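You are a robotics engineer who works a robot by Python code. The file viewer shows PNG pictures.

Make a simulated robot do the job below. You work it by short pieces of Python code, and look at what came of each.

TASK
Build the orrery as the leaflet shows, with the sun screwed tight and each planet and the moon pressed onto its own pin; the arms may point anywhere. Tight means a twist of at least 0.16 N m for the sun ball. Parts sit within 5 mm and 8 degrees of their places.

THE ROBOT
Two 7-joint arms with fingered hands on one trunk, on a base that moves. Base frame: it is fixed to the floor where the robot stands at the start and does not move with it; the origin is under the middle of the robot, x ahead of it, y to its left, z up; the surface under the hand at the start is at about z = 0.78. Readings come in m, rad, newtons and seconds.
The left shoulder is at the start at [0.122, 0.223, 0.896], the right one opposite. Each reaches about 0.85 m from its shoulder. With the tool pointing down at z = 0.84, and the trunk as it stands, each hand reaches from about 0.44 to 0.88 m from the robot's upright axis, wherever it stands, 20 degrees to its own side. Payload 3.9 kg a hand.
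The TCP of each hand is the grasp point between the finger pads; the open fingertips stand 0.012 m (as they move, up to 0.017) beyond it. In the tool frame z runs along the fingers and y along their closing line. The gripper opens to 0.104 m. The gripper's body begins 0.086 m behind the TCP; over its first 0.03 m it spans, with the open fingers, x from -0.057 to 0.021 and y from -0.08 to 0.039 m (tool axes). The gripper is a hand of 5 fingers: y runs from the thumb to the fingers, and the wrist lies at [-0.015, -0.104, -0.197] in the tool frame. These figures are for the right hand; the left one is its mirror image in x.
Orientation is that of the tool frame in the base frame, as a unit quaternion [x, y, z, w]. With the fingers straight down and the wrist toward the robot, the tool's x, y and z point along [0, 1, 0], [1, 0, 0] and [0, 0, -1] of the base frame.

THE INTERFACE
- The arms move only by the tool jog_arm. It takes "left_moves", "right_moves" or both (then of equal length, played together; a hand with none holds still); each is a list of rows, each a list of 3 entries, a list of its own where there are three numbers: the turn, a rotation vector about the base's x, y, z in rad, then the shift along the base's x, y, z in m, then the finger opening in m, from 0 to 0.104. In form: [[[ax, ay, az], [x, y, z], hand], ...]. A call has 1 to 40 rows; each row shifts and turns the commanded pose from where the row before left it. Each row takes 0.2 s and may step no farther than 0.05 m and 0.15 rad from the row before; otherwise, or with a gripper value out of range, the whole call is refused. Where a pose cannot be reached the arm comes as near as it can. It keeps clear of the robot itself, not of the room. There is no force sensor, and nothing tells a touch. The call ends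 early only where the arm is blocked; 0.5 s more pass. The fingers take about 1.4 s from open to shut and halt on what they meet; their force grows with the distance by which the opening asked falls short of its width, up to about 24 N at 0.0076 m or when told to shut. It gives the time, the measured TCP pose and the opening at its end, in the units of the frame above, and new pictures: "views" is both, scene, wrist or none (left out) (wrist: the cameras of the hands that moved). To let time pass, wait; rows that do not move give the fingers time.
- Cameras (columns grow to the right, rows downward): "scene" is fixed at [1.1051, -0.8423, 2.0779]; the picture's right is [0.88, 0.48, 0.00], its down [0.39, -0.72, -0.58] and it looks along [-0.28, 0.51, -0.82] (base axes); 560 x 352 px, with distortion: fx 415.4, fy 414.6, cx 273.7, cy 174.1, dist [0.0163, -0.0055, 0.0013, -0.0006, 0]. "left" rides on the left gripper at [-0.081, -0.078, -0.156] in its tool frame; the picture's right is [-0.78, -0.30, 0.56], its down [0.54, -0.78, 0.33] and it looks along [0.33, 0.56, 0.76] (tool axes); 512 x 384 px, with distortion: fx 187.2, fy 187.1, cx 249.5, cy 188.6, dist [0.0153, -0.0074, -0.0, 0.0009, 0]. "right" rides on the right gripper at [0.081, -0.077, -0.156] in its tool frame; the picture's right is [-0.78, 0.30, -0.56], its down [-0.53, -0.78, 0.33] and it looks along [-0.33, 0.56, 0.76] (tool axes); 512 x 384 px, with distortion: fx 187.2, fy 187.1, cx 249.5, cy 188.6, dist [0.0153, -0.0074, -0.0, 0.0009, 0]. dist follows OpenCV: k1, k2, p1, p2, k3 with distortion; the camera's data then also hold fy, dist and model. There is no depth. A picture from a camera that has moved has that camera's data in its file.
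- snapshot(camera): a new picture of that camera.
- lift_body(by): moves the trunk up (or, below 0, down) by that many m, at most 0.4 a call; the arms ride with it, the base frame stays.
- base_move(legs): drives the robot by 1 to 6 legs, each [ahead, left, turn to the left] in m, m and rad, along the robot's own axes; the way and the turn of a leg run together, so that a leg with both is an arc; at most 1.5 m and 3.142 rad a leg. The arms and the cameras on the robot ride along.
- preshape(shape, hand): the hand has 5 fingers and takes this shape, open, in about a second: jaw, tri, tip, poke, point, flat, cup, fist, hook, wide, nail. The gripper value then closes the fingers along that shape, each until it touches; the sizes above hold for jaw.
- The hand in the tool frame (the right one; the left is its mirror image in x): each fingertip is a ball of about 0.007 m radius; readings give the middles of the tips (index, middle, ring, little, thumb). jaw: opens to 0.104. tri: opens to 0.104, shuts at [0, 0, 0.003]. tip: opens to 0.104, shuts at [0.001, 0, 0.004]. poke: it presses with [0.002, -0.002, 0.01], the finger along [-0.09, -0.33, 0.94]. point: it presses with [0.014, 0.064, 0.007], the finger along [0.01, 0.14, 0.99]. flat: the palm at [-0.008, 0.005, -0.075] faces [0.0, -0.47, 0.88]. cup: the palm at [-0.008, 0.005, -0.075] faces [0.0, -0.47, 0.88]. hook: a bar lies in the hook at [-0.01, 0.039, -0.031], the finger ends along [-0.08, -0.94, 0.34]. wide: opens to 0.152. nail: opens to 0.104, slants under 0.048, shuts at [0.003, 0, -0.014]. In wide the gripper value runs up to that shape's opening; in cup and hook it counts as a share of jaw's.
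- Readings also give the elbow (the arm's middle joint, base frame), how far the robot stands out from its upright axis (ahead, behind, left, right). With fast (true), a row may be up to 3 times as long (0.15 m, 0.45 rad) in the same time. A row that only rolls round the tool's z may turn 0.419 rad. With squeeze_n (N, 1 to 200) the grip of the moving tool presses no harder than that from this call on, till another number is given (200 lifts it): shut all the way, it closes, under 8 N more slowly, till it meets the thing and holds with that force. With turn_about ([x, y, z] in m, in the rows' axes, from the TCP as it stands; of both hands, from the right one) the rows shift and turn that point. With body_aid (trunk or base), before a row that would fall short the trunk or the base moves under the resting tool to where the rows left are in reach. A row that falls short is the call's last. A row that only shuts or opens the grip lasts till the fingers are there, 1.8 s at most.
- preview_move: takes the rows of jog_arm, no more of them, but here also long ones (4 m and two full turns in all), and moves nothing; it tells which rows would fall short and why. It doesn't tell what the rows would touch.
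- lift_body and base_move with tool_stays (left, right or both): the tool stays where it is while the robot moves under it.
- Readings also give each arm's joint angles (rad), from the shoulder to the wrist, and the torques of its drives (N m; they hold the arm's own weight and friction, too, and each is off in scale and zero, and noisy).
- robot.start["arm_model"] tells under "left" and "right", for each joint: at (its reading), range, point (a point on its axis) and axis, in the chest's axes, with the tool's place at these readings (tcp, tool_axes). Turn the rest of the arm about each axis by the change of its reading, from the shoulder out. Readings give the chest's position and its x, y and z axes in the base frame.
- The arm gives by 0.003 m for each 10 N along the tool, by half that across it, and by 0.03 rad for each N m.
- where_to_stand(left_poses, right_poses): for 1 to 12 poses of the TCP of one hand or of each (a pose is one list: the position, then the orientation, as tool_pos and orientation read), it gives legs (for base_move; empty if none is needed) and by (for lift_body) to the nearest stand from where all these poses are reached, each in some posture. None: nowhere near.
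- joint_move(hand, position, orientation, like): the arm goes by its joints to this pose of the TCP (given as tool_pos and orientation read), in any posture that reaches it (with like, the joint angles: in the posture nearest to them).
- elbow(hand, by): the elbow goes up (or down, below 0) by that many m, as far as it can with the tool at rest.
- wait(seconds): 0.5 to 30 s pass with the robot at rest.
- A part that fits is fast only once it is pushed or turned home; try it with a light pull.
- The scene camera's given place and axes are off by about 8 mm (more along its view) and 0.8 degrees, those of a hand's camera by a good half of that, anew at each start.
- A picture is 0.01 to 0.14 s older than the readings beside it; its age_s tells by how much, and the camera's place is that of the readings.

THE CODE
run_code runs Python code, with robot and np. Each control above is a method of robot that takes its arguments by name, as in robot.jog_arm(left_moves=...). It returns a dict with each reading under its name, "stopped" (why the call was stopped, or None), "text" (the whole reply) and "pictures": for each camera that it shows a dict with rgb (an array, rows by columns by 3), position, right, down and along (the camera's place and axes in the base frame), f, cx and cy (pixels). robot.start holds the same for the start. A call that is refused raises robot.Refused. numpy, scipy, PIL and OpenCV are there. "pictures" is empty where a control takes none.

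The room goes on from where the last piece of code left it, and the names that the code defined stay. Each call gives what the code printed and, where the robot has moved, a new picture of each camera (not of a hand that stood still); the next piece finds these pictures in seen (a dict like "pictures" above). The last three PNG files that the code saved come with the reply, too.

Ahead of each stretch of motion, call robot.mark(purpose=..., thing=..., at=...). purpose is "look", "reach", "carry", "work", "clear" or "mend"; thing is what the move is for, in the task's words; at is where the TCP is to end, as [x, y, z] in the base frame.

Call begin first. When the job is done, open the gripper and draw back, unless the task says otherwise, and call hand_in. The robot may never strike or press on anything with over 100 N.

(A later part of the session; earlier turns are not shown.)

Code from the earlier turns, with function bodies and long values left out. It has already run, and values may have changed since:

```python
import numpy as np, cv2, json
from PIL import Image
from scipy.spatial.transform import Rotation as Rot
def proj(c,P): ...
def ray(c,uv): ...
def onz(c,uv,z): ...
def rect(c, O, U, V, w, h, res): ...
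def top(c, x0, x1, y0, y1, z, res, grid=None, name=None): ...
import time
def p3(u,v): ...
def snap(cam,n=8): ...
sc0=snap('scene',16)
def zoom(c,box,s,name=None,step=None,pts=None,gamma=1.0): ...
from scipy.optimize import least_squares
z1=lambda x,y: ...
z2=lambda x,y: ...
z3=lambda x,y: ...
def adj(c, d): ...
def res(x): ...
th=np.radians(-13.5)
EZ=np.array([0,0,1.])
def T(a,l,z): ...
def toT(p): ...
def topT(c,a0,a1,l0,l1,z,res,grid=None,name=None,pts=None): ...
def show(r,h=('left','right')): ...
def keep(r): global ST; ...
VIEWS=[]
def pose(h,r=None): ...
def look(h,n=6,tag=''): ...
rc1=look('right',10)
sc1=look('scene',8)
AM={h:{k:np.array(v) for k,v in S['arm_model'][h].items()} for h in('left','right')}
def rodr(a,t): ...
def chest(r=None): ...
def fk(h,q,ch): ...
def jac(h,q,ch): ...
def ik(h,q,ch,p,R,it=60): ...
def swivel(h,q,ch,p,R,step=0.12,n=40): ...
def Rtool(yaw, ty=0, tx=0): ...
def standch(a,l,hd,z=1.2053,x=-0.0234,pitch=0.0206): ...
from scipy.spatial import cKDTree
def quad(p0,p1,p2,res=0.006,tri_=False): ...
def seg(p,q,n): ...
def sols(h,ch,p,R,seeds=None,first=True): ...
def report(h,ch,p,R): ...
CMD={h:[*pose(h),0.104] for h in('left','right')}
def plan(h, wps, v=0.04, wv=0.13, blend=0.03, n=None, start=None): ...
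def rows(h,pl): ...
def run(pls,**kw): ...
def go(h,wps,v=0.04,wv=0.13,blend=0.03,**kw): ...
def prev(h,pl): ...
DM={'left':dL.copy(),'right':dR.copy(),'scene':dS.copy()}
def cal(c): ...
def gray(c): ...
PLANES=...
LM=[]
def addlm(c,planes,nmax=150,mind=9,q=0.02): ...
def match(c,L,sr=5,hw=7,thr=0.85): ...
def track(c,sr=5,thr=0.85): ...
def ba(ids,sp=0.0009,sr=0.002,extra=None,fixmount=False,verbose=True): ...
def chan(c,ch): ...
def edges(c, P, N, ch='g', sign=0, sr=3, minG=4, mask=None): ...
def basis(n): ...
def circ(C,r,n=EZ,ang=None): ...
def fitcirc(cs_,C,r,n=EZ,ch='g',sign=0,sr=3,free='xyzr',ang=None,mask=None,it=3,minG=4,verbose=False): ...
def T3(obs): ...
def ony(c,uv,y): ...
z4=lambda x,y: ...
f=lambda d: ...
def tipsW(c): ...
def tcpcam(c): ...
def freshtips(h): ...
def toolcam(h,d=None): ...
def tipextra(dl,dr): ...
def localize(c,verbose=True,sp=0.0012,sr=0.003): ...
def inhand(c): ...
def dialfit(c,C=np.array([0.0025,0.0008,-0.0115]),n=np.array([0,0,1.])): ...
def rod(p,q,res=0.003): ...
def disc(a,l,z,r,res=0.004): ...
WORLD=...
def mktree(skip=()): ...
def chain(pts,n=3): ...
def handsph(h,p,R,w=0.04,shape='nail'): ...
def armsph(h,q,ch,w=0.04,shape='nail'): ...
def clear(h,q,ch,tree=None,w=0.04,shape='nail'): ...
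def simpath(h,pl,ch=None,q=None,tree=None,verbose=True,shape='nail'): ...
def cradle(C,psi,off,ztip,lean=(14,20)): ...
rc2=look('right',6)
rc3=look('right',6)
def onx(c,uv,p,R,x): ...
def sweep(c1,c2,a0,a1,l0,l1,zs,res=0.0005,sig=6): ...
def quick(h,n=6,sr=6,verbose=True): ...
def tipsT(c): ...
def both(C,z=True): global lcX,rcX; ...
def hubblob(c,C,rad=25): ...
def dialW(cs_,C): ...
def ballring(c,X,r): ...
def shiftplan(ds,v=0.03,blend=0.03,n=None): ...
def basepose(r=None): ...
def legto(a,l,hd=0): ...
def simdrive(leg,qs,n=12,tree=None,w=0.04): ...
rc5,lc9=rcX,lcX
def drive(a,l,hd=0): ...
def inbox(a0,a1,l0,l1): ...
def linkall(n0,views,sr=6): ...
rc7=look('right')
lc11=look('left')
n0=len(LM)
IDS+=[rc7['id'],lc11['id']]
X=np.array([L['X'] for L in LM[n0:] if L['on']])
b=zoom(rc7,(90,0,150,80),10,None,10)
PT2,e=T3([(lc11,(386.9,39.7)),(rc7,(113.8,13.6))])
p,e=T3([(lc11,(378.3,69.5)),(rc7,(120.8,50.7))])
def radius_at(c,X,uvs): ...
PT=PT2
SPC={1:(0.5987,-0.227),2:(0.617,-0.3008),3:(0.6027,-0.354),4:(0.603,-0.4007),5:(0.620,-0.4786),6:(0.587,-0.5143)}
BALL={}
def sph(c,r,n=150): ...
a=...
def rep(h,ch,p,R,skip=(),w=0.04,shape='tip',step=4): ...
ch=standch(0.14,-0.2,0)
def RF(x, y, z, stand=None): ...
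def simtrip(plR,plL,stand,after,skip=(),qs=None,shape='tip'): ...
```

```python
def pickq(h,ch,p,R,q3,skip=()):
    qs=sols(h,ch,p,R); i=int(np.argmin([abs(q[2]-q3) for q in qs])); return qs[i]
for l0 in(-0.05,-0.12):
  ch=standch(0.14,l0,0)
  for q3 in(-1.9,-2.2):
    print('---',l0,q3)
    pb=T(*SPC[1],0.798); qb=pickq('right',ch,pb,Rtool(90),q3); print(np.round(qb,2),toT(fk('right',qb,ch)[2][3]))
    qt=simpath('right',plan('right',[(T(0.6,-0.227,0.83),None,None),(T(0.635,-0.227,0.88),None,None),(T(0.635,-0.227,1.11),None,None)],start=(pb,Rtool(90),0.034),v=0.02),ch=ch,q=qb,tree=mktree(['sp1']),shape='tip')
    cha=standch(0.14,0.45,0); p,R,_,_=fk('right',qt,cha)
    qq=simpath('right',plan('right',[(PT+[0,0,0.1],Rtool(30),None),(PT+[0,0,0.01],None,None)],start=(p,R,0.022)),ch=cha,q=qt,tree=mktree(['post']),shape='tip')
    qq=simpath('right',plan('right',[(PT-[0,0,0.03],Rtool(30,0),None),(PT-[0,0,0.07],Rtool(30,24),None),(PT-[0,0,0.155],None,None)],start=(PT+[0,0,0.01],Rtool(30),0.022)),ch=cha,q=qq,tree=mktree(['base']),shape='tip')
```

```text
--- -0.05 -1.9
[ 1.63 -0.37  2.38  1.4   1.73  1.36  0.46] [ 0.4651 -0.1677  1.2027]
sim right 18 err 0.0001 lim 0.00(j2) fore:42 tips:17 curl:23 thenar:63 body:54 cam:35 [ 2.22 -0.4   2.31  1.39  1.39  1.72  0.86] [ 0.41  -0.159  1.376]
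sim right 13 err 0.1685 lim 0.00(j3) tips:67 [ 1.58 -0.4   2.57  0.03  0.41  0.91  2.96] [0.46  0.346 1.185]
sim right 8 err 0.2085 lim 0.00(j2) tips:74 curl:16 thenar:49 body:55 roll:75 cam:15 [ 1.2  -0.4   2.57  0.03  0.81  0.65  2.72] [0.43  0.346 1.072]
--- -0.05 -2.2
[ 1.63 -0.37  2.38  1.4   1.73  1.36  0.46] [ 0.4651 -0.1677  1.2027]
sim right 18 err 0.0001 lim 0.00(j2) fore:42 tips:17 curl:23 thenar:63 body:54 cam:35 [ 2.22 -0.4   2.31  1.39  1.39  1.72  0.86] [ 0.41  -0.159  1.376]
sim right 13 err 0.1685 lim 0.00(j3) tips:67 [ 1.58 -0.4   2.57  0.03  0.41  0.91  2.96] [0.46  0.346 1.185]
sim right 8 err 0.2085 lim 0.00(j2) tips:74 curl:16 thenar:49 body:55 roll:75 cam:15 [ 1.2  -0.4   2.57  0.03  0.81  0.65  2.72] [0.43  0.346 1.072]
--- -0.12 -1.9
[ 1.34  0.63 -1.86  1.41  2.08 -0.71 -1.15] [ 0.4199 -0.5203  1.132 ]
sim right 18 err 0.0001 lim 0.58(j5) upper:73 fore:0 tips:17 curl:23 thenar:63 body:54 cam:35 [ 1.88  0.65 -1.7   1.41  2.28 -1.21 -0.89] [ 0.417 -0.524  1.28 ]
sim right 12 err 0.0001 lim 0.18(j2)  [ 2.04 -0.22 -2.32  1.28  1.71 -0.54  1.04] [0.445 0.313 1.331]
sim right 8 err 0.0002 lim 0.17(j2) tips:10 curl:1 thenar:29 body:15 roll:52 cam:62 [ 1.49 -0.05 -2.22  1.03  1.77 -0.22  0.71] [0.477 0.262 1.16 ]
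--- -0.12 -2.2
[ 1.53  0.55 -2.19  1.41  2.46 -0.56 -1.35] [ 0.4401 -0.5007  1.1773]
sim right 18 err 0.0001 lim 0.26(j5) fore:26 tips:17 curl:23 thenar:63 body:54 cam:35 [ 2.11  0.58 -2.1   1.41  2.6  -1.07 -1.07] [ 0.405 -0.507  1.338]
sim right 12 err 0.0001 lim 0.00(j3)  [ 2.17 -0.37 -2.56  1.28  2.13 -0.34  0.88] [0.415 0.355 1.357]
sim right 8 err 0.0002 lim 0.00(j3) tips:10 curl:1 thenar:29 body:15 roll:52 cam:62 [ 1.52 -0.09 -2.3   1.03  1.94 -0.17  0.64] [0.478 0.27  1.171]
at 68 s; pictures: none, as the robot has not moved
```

```python
def solsR(ch,p,R,h='right'):
    for s in ([1.2,0.6,-1.7,1.4,1.5,-0.8,-0.5],[1.0,0.4,-1.4,1.4,0.5,-1.0,1.2],[1.2,0.8,-1.7,1.6,1.0,-0.6,0.5]):
        q,e=ik(h,s,ch,p,R,80)
        if e<0.002 and q[2]<0.3: return [x for x in swivel(h,q,ch,p,R,0.12,25) if x[2]<0]
    return []
def marg(h,q): lo,hi=AM[h]['range'].T; return min((q-lo).min(),(hi-q).min())
STT=cKDTree(WORLD['stands'])
t0=time.time()
for hd in(0,20,35):
  for l0 in(0.0,-0.1,-0.2):
    ch=standch(0.15,l0,hd); line=[]
    for yw in(90,105):
      for k in(1,3):
        qs=solsR(ch,T(*SPC[k],0.798),Rtool(yw)); o=[]
        for q in qs:
            c=clear('right',q,ch,STT,0.034,'tip'); o.append((min(c['upper'],c['fore'],c['wrist']),marg('right',q),q[2]))
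        o=[x for x in o if x[0]>0.035 and x[1]>0.25]
        line.append('y%d sp%d: %s'%(yw,k,'q3 %.1f..%.1f max%d'%(max(x[2] for x in o),min(x[2] for x in o),1000*max(x[0] for x in o)) if o else '-'))
    print(hd,l0,line)
print(time.time()-t0)
```

```text
0 0.0 ['y90 sp1: -', 'y90 sp3: -', 'y105 sp1: -', 'y105 sp3: -']
0 -0.1 ['y90 sp1: -', 'y90 sp3: -', 'y105 sp1: -', 'y105 sp3: -']
0 -0.2 ['y90 sp1: q3 -2.2..-2.3 max39', 'y90 sp3: q3 -0.8..-2.3 max53', 'y105 sp1: q3 -2.1..-2.2 max42', 'y105 sp3: q3 -0.9..-2.2 max59']
20 0.0 ['y90 sp1: -', 'y90 sp3: -', 'y105 sp1: q3 -2.3..-2.3 max37', 'y105 sp3: -']
20 -0.1 ['y90 sp1: q3 -2.2..-2.3 max42', 'y90 sp3: q3 -1.2..-2.3 max43', 'y105 sp1: q3 -1.9..-2.3 max60', 'y105 sp3: q3 -1.0..-2.3 max53']
20 -0.2 ['y90 sp1: q3 -1.7..-2.3 max63', 'y90 sp3: q3 -0.0..-2.3 max70', 'y105 sp1: q3 -1.5..-2.3 max81', 'y105 sp3: q3 -0.1..-2.3 max83']
35 0.0 ['y90 sp1: q3 -1.6..-1.9 max42', 'y90 sp3: -', 'y105 sp1: q3 -1.0..-2.3 max62', 'y105 sp3: q3 -2.1..-2.2 max43']
35 -0.1 ['y90 sp1: q3 -0.3..-2.3 max47', 'y90 sp3: q3 -1.8..-2.3 max52', 'y105 sp1: q3 -0.4..-2.3 max64', 'y105 sp3: q3 -1.4..-2.3 max67']
35 -0.2 ['y90 sp1: q3 -0.8..-2.3 max73', 'y90 sp3: q3 -0.3..-2.3 max78', 'y105 sp1: q3 -0.6..-2.2 max91', 'y105 sp3: q3 -0.0..-2.3 max87']
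7.452394008636475
at 68 s; pictures: none, as the robot has not moved
```

```python
a=top(cal(rc2),-0.45,0.5,-0.45,0.45,0.25,0.0012,0.1); b=top(cal(lc9),-0.45,0.5,-0.45,0.45,0.25,0.0012,0.1)
Image.fromarray((255*(np.hstack([a,b])/255.)**0.6).astype(np.uint8)).save('z1.png')
print(toT(onz(cal(sc0),(385,178),0.0)))
zoom(look('scene',4),(0,0,330,352),3,'z2.png',None,gamma=0.7);
```

```text
[0.8072 0.9432 0.    ]
at 68 s; pictures: z1.png, z2.png
```

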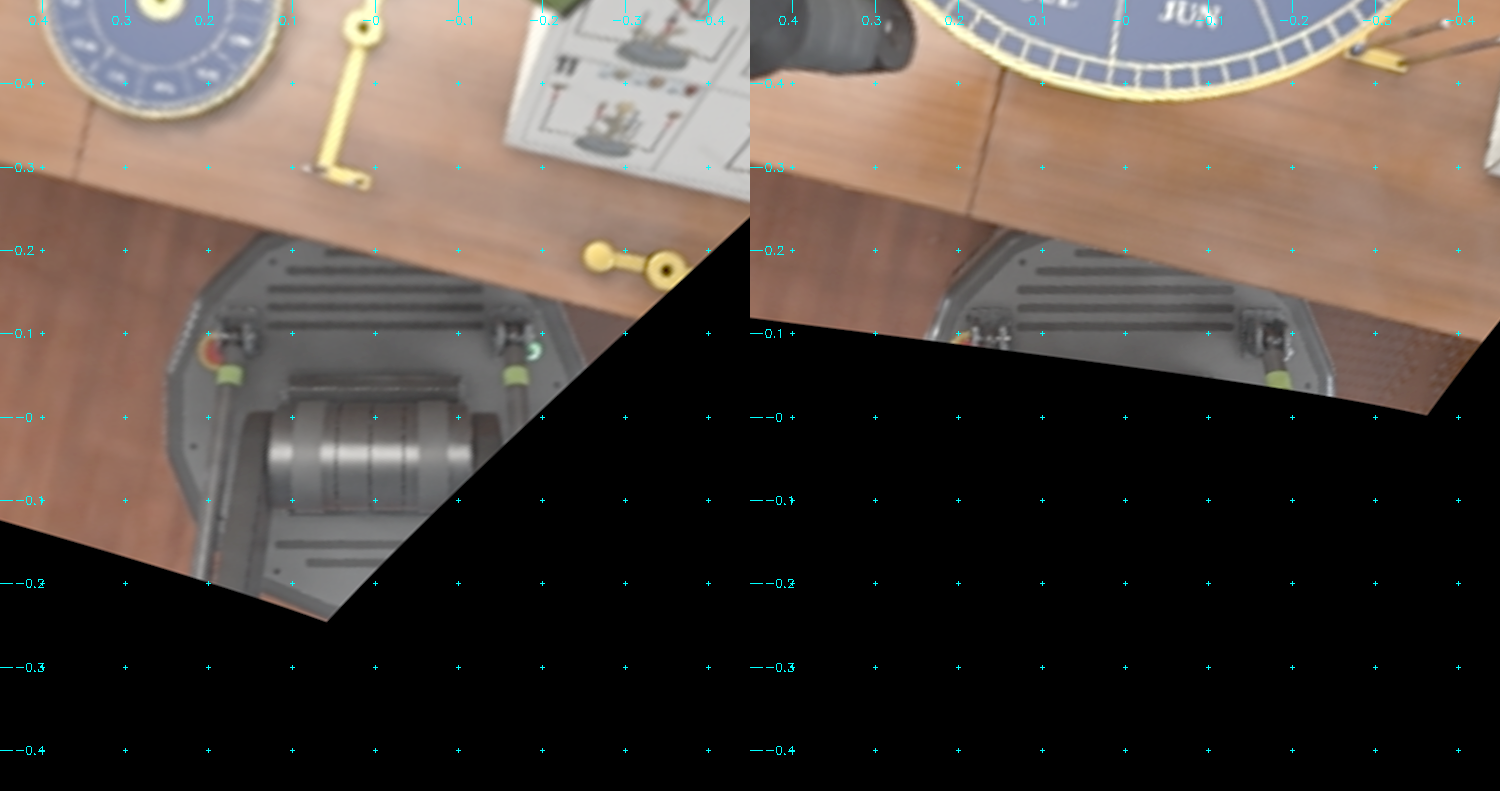

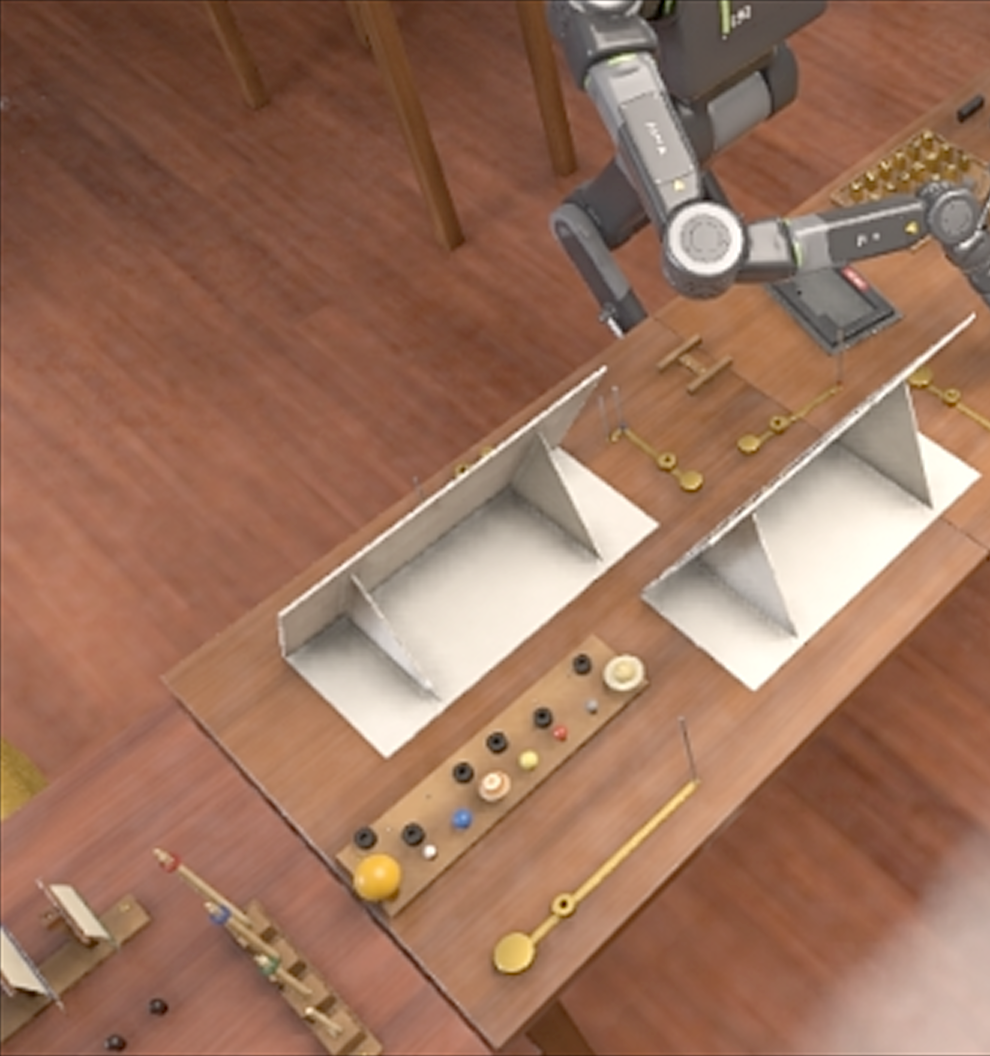

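```python
sc2=VIEWS[-1]
z5=lambda x,y:((x+.5)/3-.5,(y+.5)/3-.5)
print('D hub',toT(onz(cal(sc0),z5(666,460),0.793)),'cw',toT(onz(cal(sc0),z5(690,480),0.791)),'pin',toT(onz(cal(sc0),z5(624,430),0.787)))
for nm,uv in(('rc2 hub',(194.5,256)),): print(nm,toT(onz(cal(rc2),uv,0.793)))
print('rc3 foot',toT(onz(cal(rc3),(292,298),0.787)))
dif=np.abs(sc2['rgbf']/sc2['rgbf'].mean()-sc1['rgbf']/sc1['rgbf'].mean()).mean(2); zoom(np.repeat(np.clip(dif*600,0,255).astype(np.uint8)[...,None],3,2),(0,0,460,352),2.5,'z1.png')
WORLD['D']=np.vstack([rod((0.29,0.005,0.785),(0.29,0.005,0.872)),rod((0.289,-0.021,0.785),(0.289,-0.021,0.872)),disc(0.375,0.003,0.793,0.011),disc(0.42,0.0,0.791,0.014)]); OT=mktree()
for yw,st in((95,(0.15,-0.18,30)),(100,(0.15,-0.16,30))):
    print('---',yw,st)
    pt=T(0.63,-0.227,1.11); loc=rodr([0,0,1],-(th+np.radians(st[2])))@(pt-T(st[0],st[1],0)); print(loc)
    plR=plan('right',[(CMD['right'][0]+T(-0.04,-0.02,0.15),None,None),(RF(*loc),Rtool(yw-30),0.034)])
    plL=plan('left',[(CMD['left'][0]+[0,0,0.12],None,None),(RF(0.52,0.15,1.10),Rtool(-45),0.034)])
    ch,q,o=simtrip(plR,plL,st,{'right':[(T(0.63,-0.227,0.88),None,None),(T(0.6,-0.227,0.83),None,None),(T(*SPC[1],0.798),None,None)]},['sp1'])
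```

```text
D hub [0.4537 0.0427 0.793 ] cw [0.4982 0.0419 0.791 ] pin [0.3732 0.0429 0.787 ]
rc2 hub [0.3714 0.0668 0.793 ]
rc3 foot [0.3648 0.0265 0.787 ]
--- 95 (0.15, -0.18, 30)
[ 0.3922 -0.2807  1.11  ]
sim right 14 err 0.0000 lim 0.48(j4) tips:50 [ 1.32  1.28 -0.91  1.92  1.94 -1.39 -0.47] [ 0.267 -0.033  1.188]
sim left 12 err 0.0000 lim 0.56(j4) tips:45 [ 1.76  0.82 -1.52  1.68  1.64 -1.09  0.1 ] [0.391 0.947 1.245]
drive right upper:93 tips:97 tcp [ 0.63  -0.227  1.11 ]
drive left  tcp [0.525 0.21  1.1  ]
sim right 10 err 0.0000 lim 0.54(j4) upper:68 fore:38 tips:18 curl:17 thenar:54 body:46 cam:40 [ 0.73  1.23 -1.24  1.86  1.62 -0.65 -0.76] [ 0.502 -0.581  1.115]
--- 100 (0.15, -0.16, 30)
[ 0.3822 -0.298   1.11  ]
sim right 15 err 0.0000 lim 0.48(j4) tips:50 [ 1.3   1.31 -0.89  1.89  2.01 -1.44 -0.6 ] [ 0.256 -0.037  1.19 ]
sim left 12 err 0.0000 lim 0.56(j4) tips:45 [ 1.76  0.82 -1.52  1.68  1.64 -1.09  0.1 ] [0.391 0.947 1.245]
drive right upper:95 tips:94 tcp [ 0.63  -0.227  1.11 ]
drive left  tcp [0.525 0.23  1.1  ]
sim right 10 err 0.0000 lim 0.57(j4) upper:64 fore:36 tips:20 curl:16 thenar:54 body:46 cam:47 [ 0.72  1.26 -1.23  1.84  1.76 -0.7  -0.97] [ 0.498 -0.568  1.121]
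at 68 s; pictures: z1.png
```

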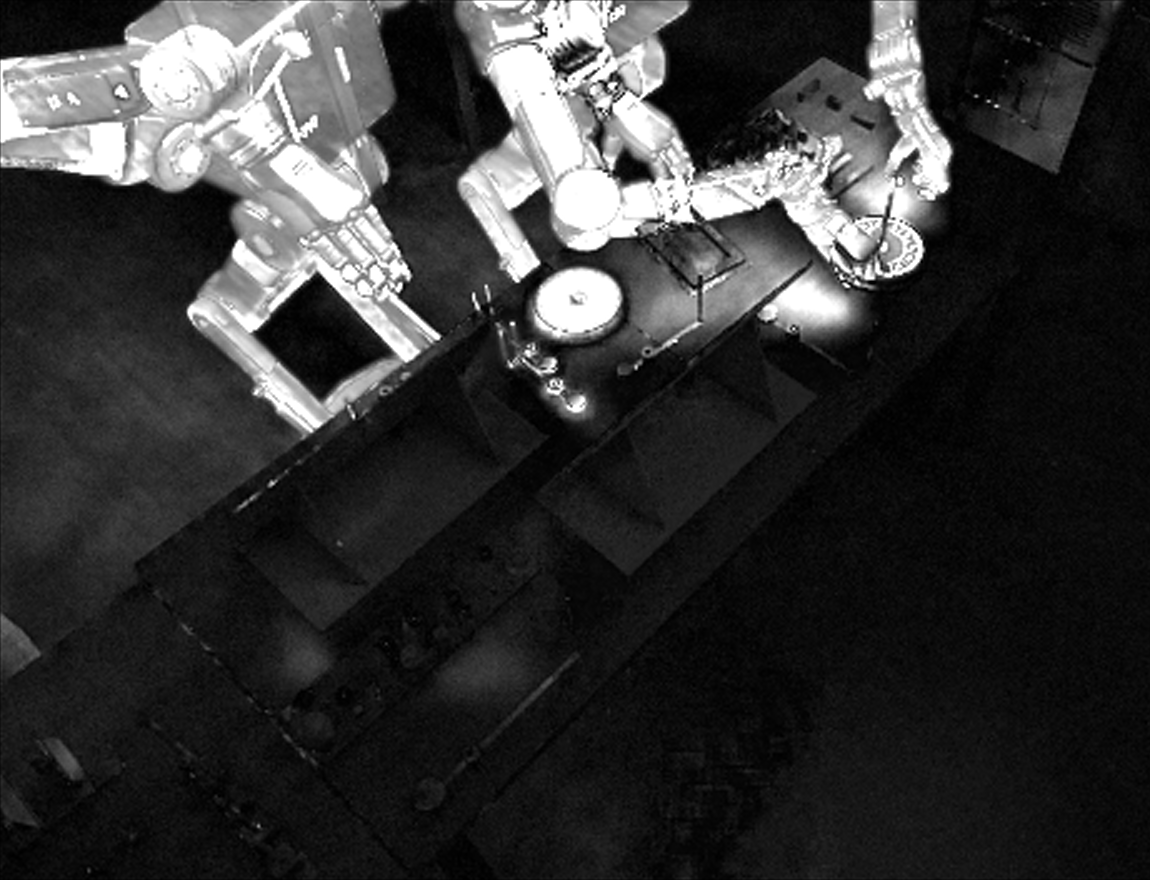

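```python
WORLD['D']=np.vstack([rod((0.37,0.045,0.785),(0.37,0.045,0.872)),rod((0.369,0.019,0.785),(0.369,0.019,0.872)),disc(0.454,0.043,0.793,0.011),disc(0.498,0.042,0.791,0.014)])
WORLD['rest']=disc(0.362,0.19,0.795,0.05); OT=mktree()
def toRF(p,st): return rodr([0,0,1],-(th+np.radians(st[2])))@(np.array(p)-T(st[0],st[1],0))
def yawRF(yw,st):
    # table yaw now that becomes yw at the stand
    return yw-st[2]+np.degrees(basepose()[1]-th)
TRAY=(0.15,-0.18,30)
robot.mark(purpose='reach',thing='first spacer',at=T(*SPC[1],0.798).tolist())
r=keep(robot.preshape(shape='tip',hand='right')); CMD['right'][2]=0.104; print(r['right_fingertips'])
plR=plan('right',[(CMD['right'][0]+T(-0.04,-0.02,0.15),None,0.06),(RF(*toRF(T(0.63,-0.227,1.11),TRAY)),Rtool(yawRF(95,TRAY)),0.036)])
plL=plan('left',[(CMD['left'][0]+T(-0.02,0,0.25),None,None)],n=len(plR))
simtrip(plR,plL,TRAY,{})
r=run({'right':plR,'left':plL}); print(np.array(r['right_fingertips']))
r=drive(*TRAY)
rc8=quick('right')
```

```text
[[0.0005, 0.0568, 0.0029], [-0.0086, -0.0037, -0.0465], [-0.0251, -0.0068, -0.0556], [-0.0374, -0.0085, -0.0616], [0.0025, -0.0572, 0.0021]]
sim right 14 err 0.0000 lim 0.48(j4) tips:57 [ 1.32  1.28 -0.91  1.92  1.94 -1.4  -0.47] [ 0.267 -0.033  1.188]
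sim left 14 err 0.0002 lim 0.47(j4) tips:37 curl:72 [ 1.7   1.07 -1.46  2.03  1.26 -1.16  1.25] [0.328 1.001 1.225]
drive right upper:92 tips:97 tcp [ 0.63  -0.227  1.11 ]
drive left  tcp [0.471 0.236 1.096]
right T [0.5359 0.2193 1.1091] err mm [ 2.3  3.2 -0.9] rot [ 0.004  0.005 -0.   ] w 0.0329 J [1.283, 1.25, -0.867, 1.922, 1.915, -1.41, -0.443] elb [ 0.274 -0.031  1.186]
left T [0.6299 0.7008 1.0973] err mm [3.1 3.7 1.2] rot [-0.004  0.002  0.006] w 0.0301 J [1.686, 1.086, -1.45, 2.016, 1.262, -1.154, 1.236] elb [0.323 1.    1.225]
["left joints allow a turn about the tool's z of: [3.491, -2.618]", "right joints allow a turn about the tool's z of: [3.491, -2.618]"]
t 73.9 chest [0.2298, 0.4547, 1.2074]
[[-0.0004  0.0252  0.0035]
 [-0.0094 -0.0042 -0.0477]
 [-0.0251 -0.0068 -0.0556]
 [-0.0365 -0.008  -0.0623]
 [ 0.0004 -0.0256  0.0025]]
leg [-0.169 -0.663  0.522] now [ 0.1478 -0.1842  0.    ] hd 29.8 None
left [0.4709 0.238  1.0977] err [0.5 7.  1.6] [-0.003 -0.001  0.006] 0.0301
right [ 0.6276 -0.2261  1.1096] err [ 0.   7.  -0.4] [0.    0.004 0.   ] 0.0329
t 78.0 chest [0.0793, -0.2192, 1.2085]
loc 15 med 0.06 [-2.1 -0.6 -0.4 -1.4 -0.2  2.8]
at 78 s; pictures: scene, right, left
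```

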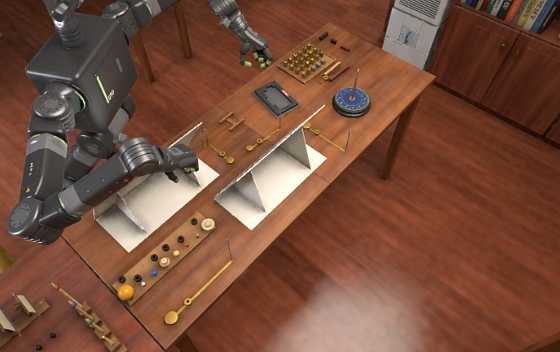

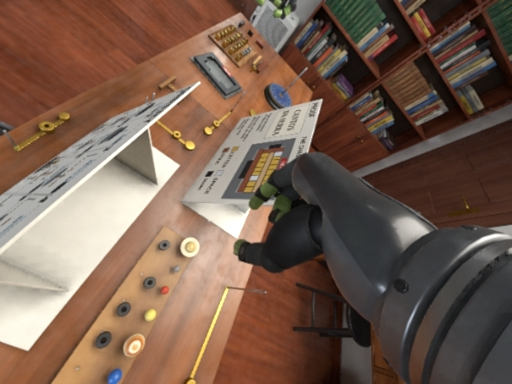

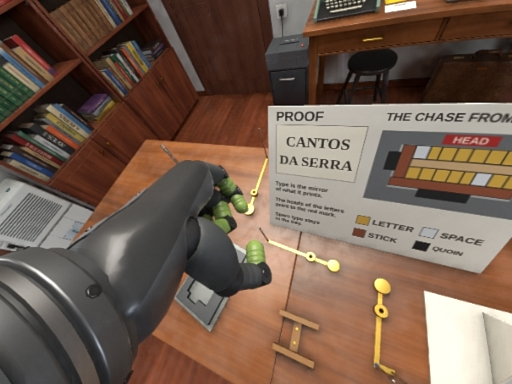

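```python
def sync(h,c=None):
    p,R=pose(h)
    if c is not None:
        p2,R2=tcpcam(c); k=1.0 if 'dv' in c else 0.5
        p=p+k*(p2-p); R=(Rot.from_rotvec(k*Rot.from_matrix(R2@R.T).as_rotvec())*Rot.from_matrix(R)).as_matrix()
    CMD[h][0]=p; CMD[h][1]=R
lc12=quick('left'); sync('left',lc12); sync('right',rc8)
pl=plan('right',[(T(0.63,-0.227,0.90),Rtool(95),0.036),(T(0.612,-0.227,0.86),None,None)],v=0.035,blend=0.02); simpath('right',pl,shape='tip')
r=run({'right':pl}); print(np.array(r['right_fingertips']))
rc9=quick('right')
zoom(rc9,(0,0,512,384),3,'z1.png',pts=proj(toolcam('right'),rc9['tips']));
```

```text
loc 168 med 0.04 [ 1.1 -0.2 -0.3 -1.5 -0.4  1.3]
sim right 9 err 0.0000 lim 0.55(j4) fore:57 tips:42 curl:66 body:70 cam:35 [ 0.79  1.26 -1.12  1.91  1.66 -0.81 -0.71] [ 0.5   -0.591  1.13 ]
right T [ 0.6139 -0.2269  0.8607] err mm [1.9 0.1 0.7] rot [-0.002 -0.004  0.006] w 0.0329 J [0.796, 1.264, -1.119, 1.922, 1.655, -0.817, -0.702] elb [ 0.5   -0.592  1.128]
["right joints allow a turn about the tool's z of: [2.967, -2.793]"]
t 80.1 chest [0.0799, -0.2206, 1.2069]
[[-0.0004  0.0252  0.0035]
 [-0.0094 -0.0042 -0.0477]
 [-0.0251 -0.0068 -0.0556]
 [-0.0365 -0.008  -0.0623]
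 [-0.0008 -0.0265  0.0038]]
loc 107 med 0.08 [ 1.5 -1.2  0.2 -1.5 -0.6  2. ]
at 80 s; pictures: scene, right, z1.png
```

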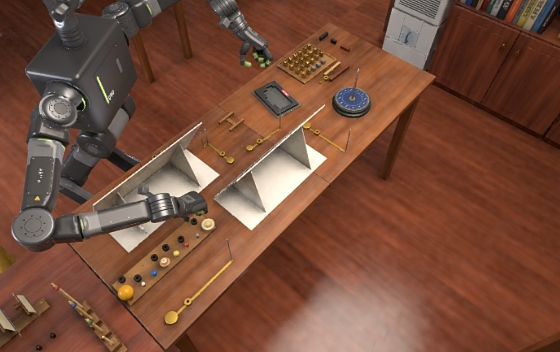

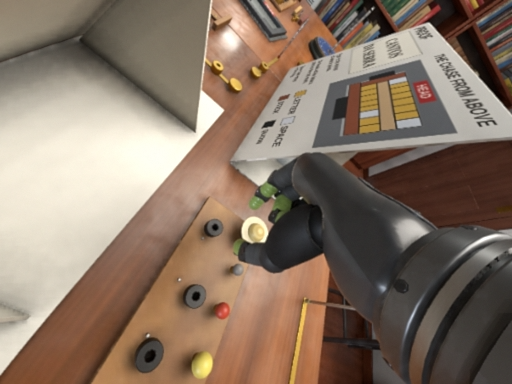

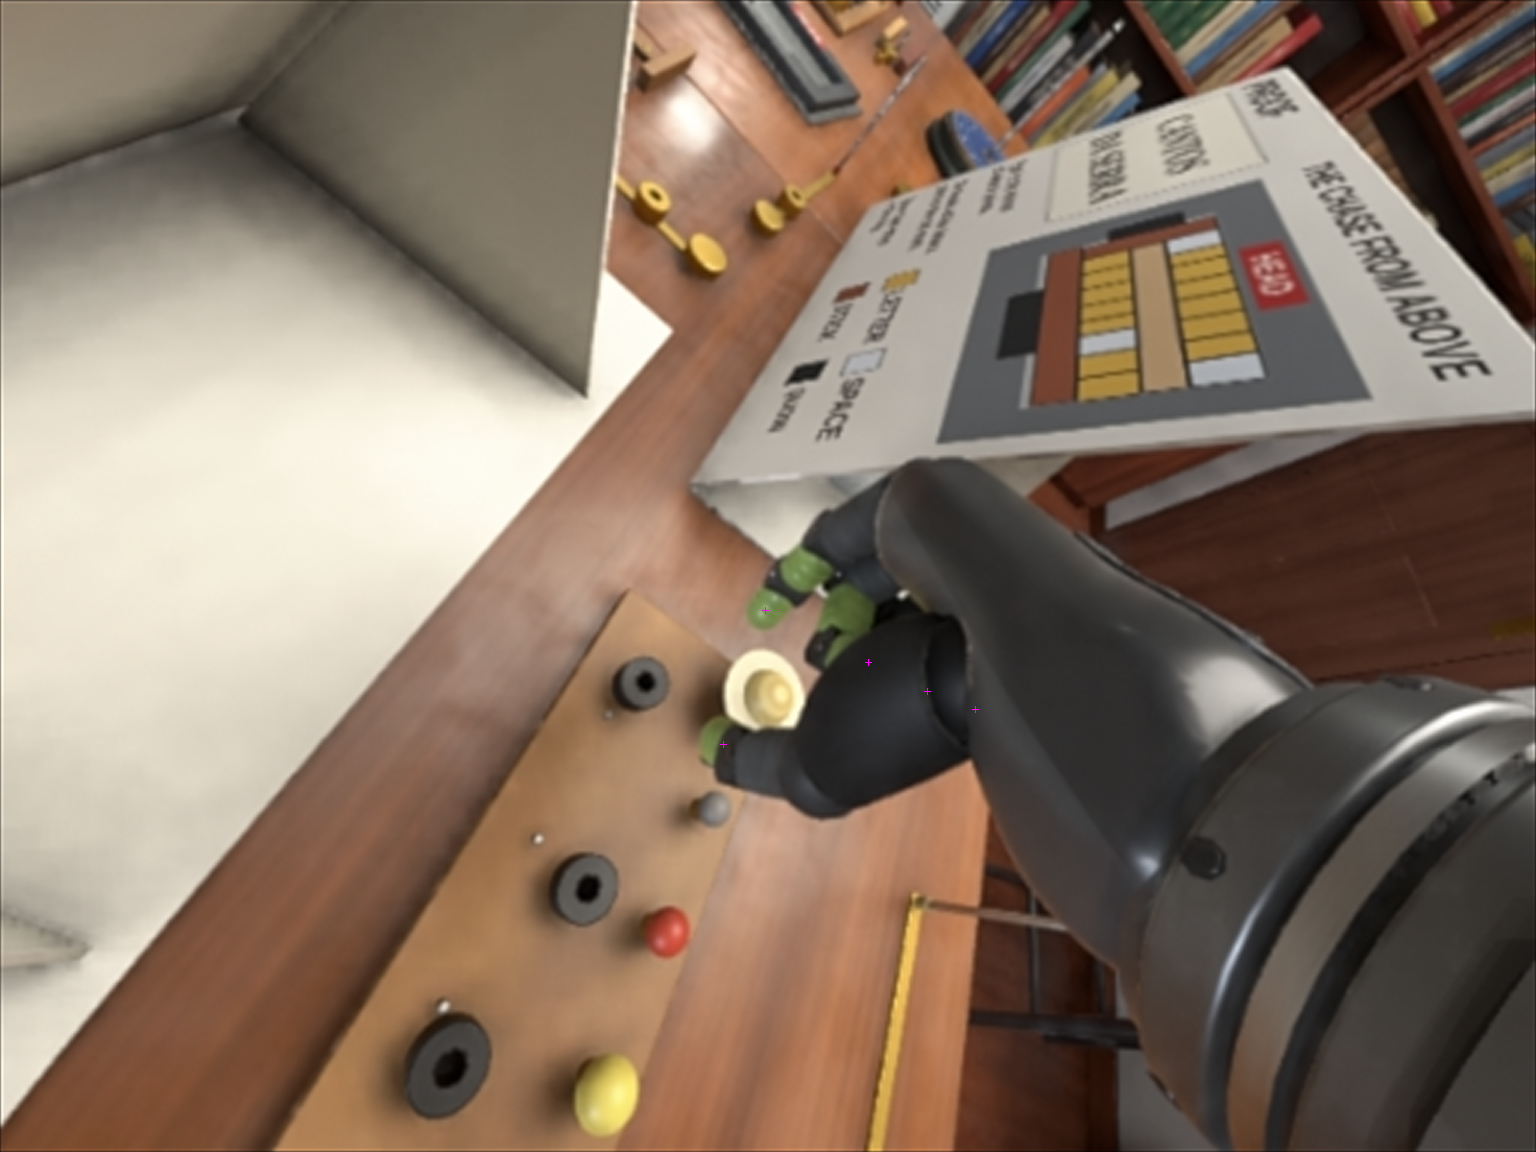

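```python
def cylsil(c,C,r,hgt,n=EZ,N=72):
    # outline of a cylinder: C = middle of its top
    cc=cal(c); P,Nn=circ(C,r,n,np.radians(np.arange(0,360,360/N)+1.0)); n=np.array(n)/np.linalg.norm(n)
    facing=((cc['position']-P)*Nn).sum(1)>0
    above=(cc['position']-C)@n>0
    return P,Nn,(facing if above else ~facing)
def fitcyl(cs_,C,r,hgt,n=EZ,ch='g',sign=1,sr=3,free='xyzrh',mask=None,it=3,minG=6,verbose=True,prior=None):
    x=np.r_[C,r,hgt,0,0].astype(float); idx=[i for i,k in enumerate('xyzrhab') if k in free]; e1,e2,n=basis(n)
    def nf(x): v=n+x[5]*e1+x[6]*e2; return v/np.linalg.norm(v)
    def pts(x,fc): P,Nn=circ(x[:3],x[3],nf(x),np.radians(np.arange(0,360,5)+1.0)); return P-fc[:,None]*x[4]*nf(x),Nn
    for t in range(it):
        D=[]
        for j,c in enumerate(cs_):
            _,_,fc=cylsil(c,x[:3],x[3],x[4],nf(x)); m=mask[j] if isinstance(mask,list) else mask
            Ea=[edges(c,*pts(x,np.full(72,b)),ch,sign,sr if t==0 else min(sr,1.5),minG,m) for b in(False,True)]
            E,nn,ok=[np.where(fc[:,None] if k<2 else fc,Ea[1][k],Ea[0][k]) for k in range(3)]
            D.append((cal(c),fc,E,nn,ok))
        def f(y):
            z=x.copy(); z[idx]=y
            r_=[(((proj(cc,pts(z,fc)[0])-E)*nn).sum(1))[ok] for cc,fc,E,nn,ok in D]
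            return np.concatenate(r_+([prior(z)] if prior else []))
        o=least_squares(f,x[idx],loss='cauchy',f_scale=0.5 if t==0 else 0.2,x_scale=0.001); x[idx]=o.x
    if verbose: print('cyl',toT(x[:3]) if cs_[0]['cam']!='tool' else x[:3],'r %.4f h %.4f'%(x[3],x[4]),'tilt',x[5:],'n',[int(d[4].sum()) for d in D],'med %.2f'%np.median(np.abs(o.fun)))
    return x[:3],x[3],x[4],nf(x)
for c in(rc8,rc9,lc12): IDS.append(c['id'])
PLANES['tray']=(T(0,0,0.795),EZ,inbox(0.575,0.675,-0.56,-0.19))
n0=len(LM); print(addlm(rc9,['tray'],30,mind=6,q=0.01))
for L in LM[n0:]: L['tmp']=True
linkall(n0,[rc8,rc1,rc9],5); print([len(L['obs']) for L in LM[n0:]])
ba(IDS,extra=tipextra,verbose=False); print(np.round(DM['left']*1000,1),np.round(DM['right']*1000,1),np.round(rc8['dv']*1000,1),np.round(rc9['dv']*1000,1))
for k,(u8,u9) in {1:((164,244.5),(214.5,227)),2:((149,282.5),(195.5,296)),3:((123,309),(150,356))}.items():
    p,e=T3([(rc8,u8),(rc9,u9)]); print(k,toT(p),e)
    o=fitcyl([rc8,rc9],p,0.0105,0.012,ch=(1,0,0))
    fitcirc([rc8,rc9],o[0],0.004,sign=1,verbose=True)
zoom(rc9,(125,205,275,384),7,'z1.png',10,gamma=0.7);
```

```text
22
[2, 2, 2, 2, 2, 2, 2, 2, 2, 1, 2, 2, 1, 1, 2, 2, 2, 2, 2, 2, 2, 2]
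[-2.7 -4.6 -0.4  3.3 -2.1 -0.9] [-1.6  0.  -3.3 -3.1  4.  17. ] [-1.4 -0.1 -0.1 -0.8 -0.9  2.4] [ 1.4 -0.4  0.3 -0.6  0.1  1.1]
1 [ 0.5997 -0.2282  0.8001] [array([0.02, 0.07]), array([-0.04, -0.13])]
cyl [ 0.5999 -0.2282  0.8008] r 0.0111 h 0.0095 tilt [0. 0.] n [72, 72] med 0.10
circ [ 0.5999 -0.2281  0.8007] r 0.0040 tilt [0. 0.] n [72, 72] med 0.09
2 [ 0.6165 -0.3027  0.8025] [array([ 0.1, -0.2]), array([-0.15,  0.41])]
cyl [ 0.6173 -0.3021  0.8005] r 0.0112 h 0.0088 tilt [0. 0.] n [72, 72] med 0.10
circ [ 0.6172 -0.3019  0.8006] r 0.0042 tilt [0. 0.] n [72, 72] med 0.08
3 [ 0.6027 -0.3555  0.8035] [array([ 0.22, -0.17]), array([-0.43,  0.42])]
cyl [ 0.6035 -0.3558  0.8001] r 0.0110 h 0.0102 tilt [0. 0.] n [72, 72] med 0.09
circ [ 0.6038 -0.3559  0.799 ] r 0.0043 tilt [0. 0.] n [72, 72] med 0.10
at 80 s; pictures: z1.png
```

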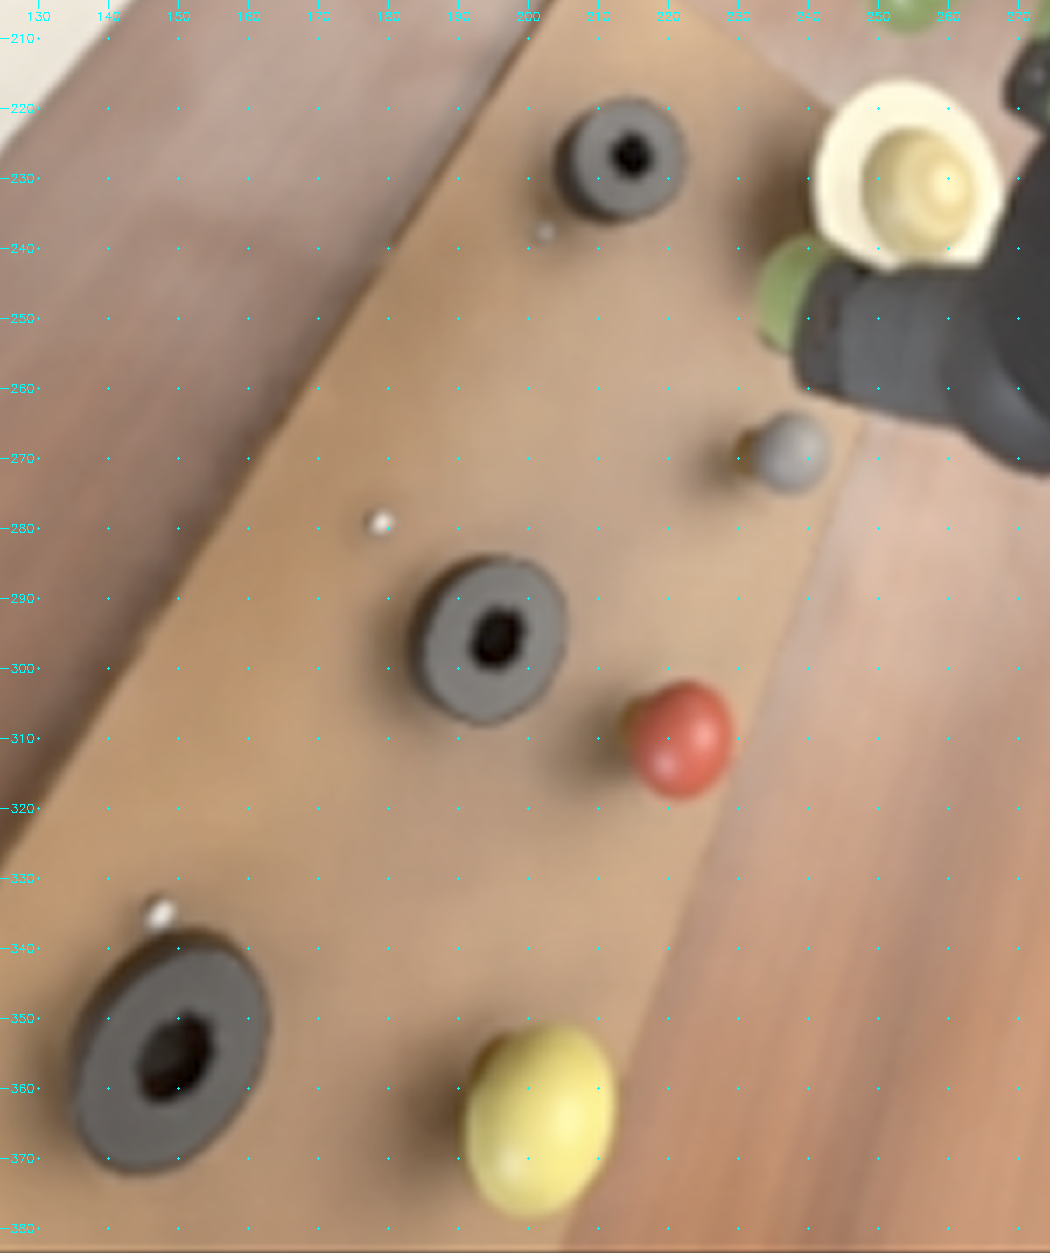

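```python
zoom(rc8,(70,220,220,384),7,'z1.png',10,gamma=0.7)
print(sweep(rc8,rc9,0.58,0.635,-0.29,-0.25,np.arange(0.78,0.8,0.0003)))
for uv in((202.5,237.8),(179,279.3),(147.5,335.2)): print([np.round(toT(onz(cal(rc9),uv,z)),4) for z in(0.79,0.798)])
for uv in z3(0,0),: pass
print(T3([(rc9,(210,196.5)),(rc8,(164.5,224.5))]))
```

```text
(np.float64(0.7925999999999986), np.float32(0.6283029))
[array([ 0.5958, -0.2444,  0.79  ]), array([ 0.5937, -0.2468,  0.798 ])]
[array([ 0.5956, -0.2949,  0.79  ]), array([ 0.5935, -0.2956,  0.798 ])]
[array([ 0.5955, -0.3455,  0.79  ]), array([ 0.5935, -0.3444,  0.798 ])]
(array([ 0.5179, -0.3153,  0.7797]), [array([-0.4 , -0.67]), array([0.25, 0.39])])
at 80 s; pictures: z1.png
```

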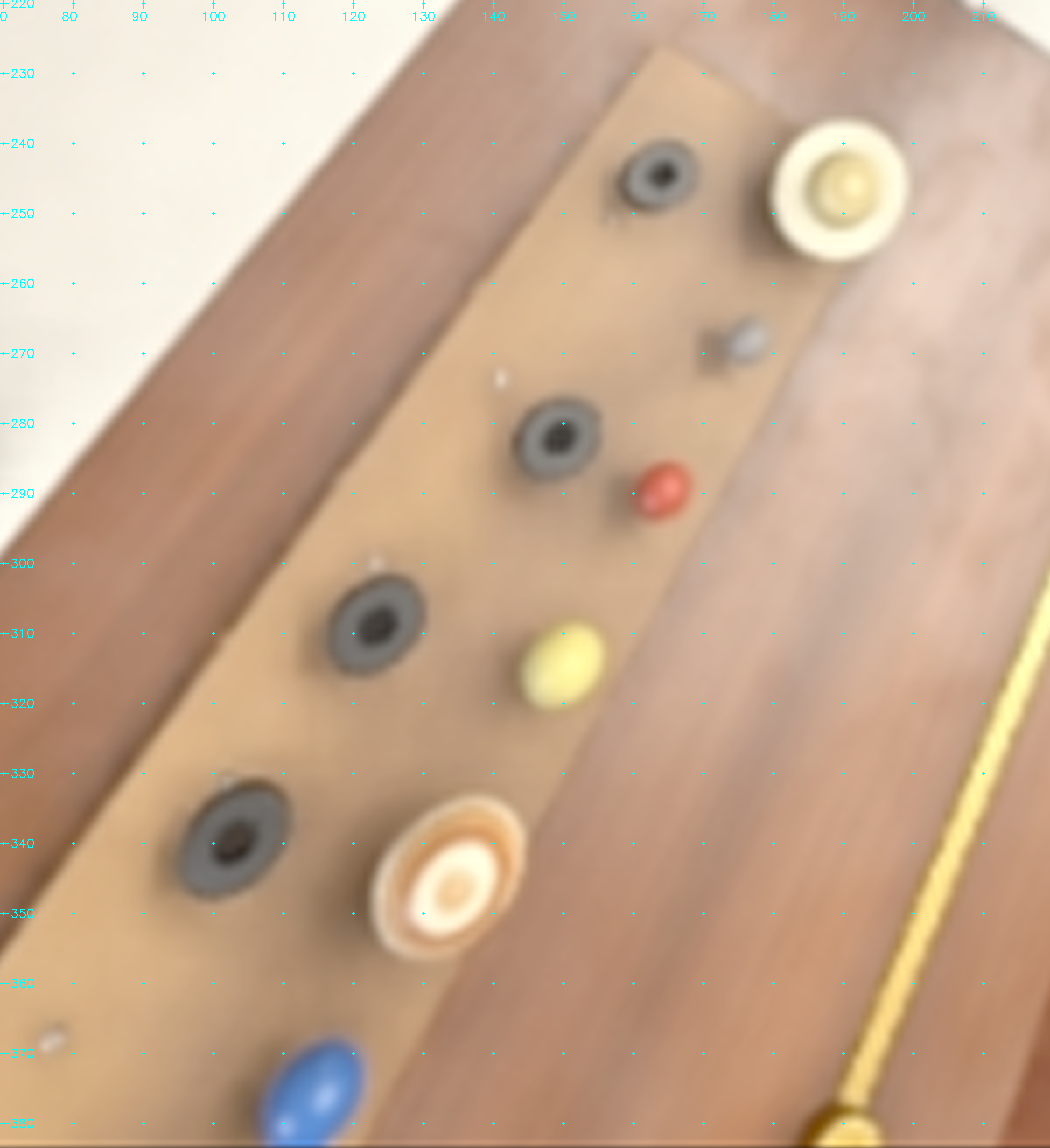

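```python
for a,b in(((141,273.7),(179,279.3)),((123.2,300),(147.5,335.2)),((156.7,250.5),(202.5,237.8))):
    p,e=T3([(rc8,a),(rc9,b)]); print(toT(p),e)
p,e=T3([(rc8,(163.7,225.5)),(rc9,(210,196.7))]); print('corner',toT(p),e)
def fitball(cs_,C,r,ch='g',sign=0,sr=3,free='xyzr',mask=None,it=3,minG=5,verbose=True,prior=None):
    x=np.r_[C,r].astype(float); idx=[i for i,k in enumerate('xyzr') if k in free]
    def pts(cc,x):
        v=x[:3]-cc['position']; d=np.linalg.norm(v); v=v/d
        return circ(x[:3]-v*x[3]**2/d,x[3]*np.sqrt(1-x[3]**2/d**2),v)
    for t in range(it):
        D=[(cal(c),)+edges(c,*pts(cal(c),x),ch,sign,sr if t==0 else min(sr,1.5),minG,mask[j] if isinstance(mask,list) else mask) for j,c in enumerate(cs_)]
        def f(y):
            z=x.copy(); z[idx]=y
            return np.concatenate([(((proj(cc,pts(cc,z)[0])-E)*nn).sum(1))[ok] for cc,E,nn,ok in D]+([prior(z)] if prior else []))
        o=least_squares(f,x[idx],loss='cauchy',f_scale=0.5 if t==0 else 0.2,x_scale=0.001); x[idx]=o.x
    if verbose: print('ball',toT(x[:3]) if cs_[0]['cam']!='tool' else x[:3],'r %.4f'%x[3],'n',[int(d[3].sum()) for d in D],'med %.2f'%np.median(np.abs(o.fun)))
    return x[:3],x[3]
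for nm,a,b,r_,ch in(('mercury',(176,268.3),(237.5,269.3),0.0065,(-1,0,1)),('mars',(164.3,289.6),(221.8,310.3),0.0075,(0.5,-1,0.5)),('venus',(150,314.7),(201.7,364.6),0.009,(0,1,-1)),('saturn',(190,246.5),(255.8,232),0.012,(0,0,1))):
    p,e=T3([(rc8,a),(rc9,b)]); print(nm,toT(p),e); fitball([rc8,rc9],p,r_,ch=ch)
```

```text
[ 0.5944 -0.2953  0.7945] [array([ 0., -0.]), array([-0.  ,  0.01])]
[ 0.5945 -0.3447  0.7942] [array([-0.09,  0.07]), array([ 0.18, -0.18])]
[ 0.5948 -0.2448  0.7924] [array([0.03, 0.24]), array([-0.07, -0.42])]
corner [ 0.5762 -0.1906  0.788 ] [array([0.16, 0.25]), array([-0.26, -0.43])]
mercury [ 0.6489 -0.259   0.8058] [array([ 0.01, -0.06]), array([-0.01,  0.1 ])]
ball [ 0.6498 -0.2584  0.8045] r 0.0065 n [72, 72] med 0.11
mars [ 0.6508 -0.3029  0.8033] [array([-0.04,  0.07]), array([ 0.05, -0.15])]
ball [ 0.6506 -0.3027  0.8044] r 0.0073 n [72, 72] med 0.20
venus [ 0.6506 -0.3481  0.8059] [array([ 0., -0.]), array([-0.  ,  0.01])]
ball [ 0.6506 -0.3477  0.8065] r 0.0091 n [72, 72] med 0.19
saturn [ 0.6502 -0.2074  0.8128] [array([0.  , 0.02]), array([-0.01, -0.03])]
ball [ 0.6494 -0.2087  0.8172] r 0.0126 n [72, 72] med 0.21
at 80 s; pictures: none, as the robot has not moved
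```

```python
ZTR=0.7885; SPC[1]=(0.5999,-0.2282); SPC[2]=(0.6173,-0.3021); SPC[3]=(0.6035,-0.3558)
for L in LM:
    if L['pl']=='tray': L['on']=False
sync('right',rc9)
R=Rtool(112); pg=T(*SPC[1],0.8000)
pl=plan('right',[(pg+[0,0,0.022],R,None),(pg,None,None)],v=0.015,blend=0.005); simpath('right',pl,shape='tip',tree=mktree(['sp1']))
r=run({'right':pl})
def handmask(h):
    return None
def seeSp(h,C,z=True):
    c=quick(h); p,R=tcpcam(c)
    o=fitcirc([c],C,0.0041,sign=1,free='xy',sr=4,verbose=True); t=(o[0]-p)@R; print('in tool',t,'tcp',toT(p),'tips',c['tips'][[0,4]].ravel())
    if z: zoom(c,(205,180,295,265),8,'z1.png',10,pts=proj(cal(c),np.r_[circ(o[0],0.011)[0][::6],p+c['tips'][[0,4]]@R.T]),gamma=0.7)
    return c,o[0],t
c,Cs,t=seeSp('right',T(*SPC[1],0.8006))
```

```text
sim right 6 err 0.0001 lim 0.61(j4) upper:50 fore:45 tips:25 curl:17 thenar:54 body:49 cam:39 [ 0.73  1.14 -1.15  1.74  1.78 -0.9  -1.14] [ 0.509 -0.568  1.095]
right T [ 0.6008 -0.2283  0.8021] err mm [ 0.9 -0.1  2.1] rot [ 0.004  0.    -0.004] w 0.0342 J [0.724, 1.14, -1.133, 1.744, 1.78, -0.906, -1.14] elb [ 0.508 -0.567  1.095]
["right joints allow a turn about the tool's z of: [2.618, -2.618]"]
t 81.7 chest [0.0794, -0.2202, 1.207]
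loc 17 med 0.07 [-0.1 -0.4  0.3 -0.8  1.9 -2.1]
circ [ 0.6    -0.2286  0.8006] r 0.0041 tilt [0. 0.] n [72] med 0.09
in tool [ 0.0002 -0.0009  0.0009] tcp [ 0.5998 -0.2277  0.8015] tips [-0.0004  0.0252  0.0035  0.     -0.0256  0.0026]
at 82 s; pictures: scene, right, z1.png
```

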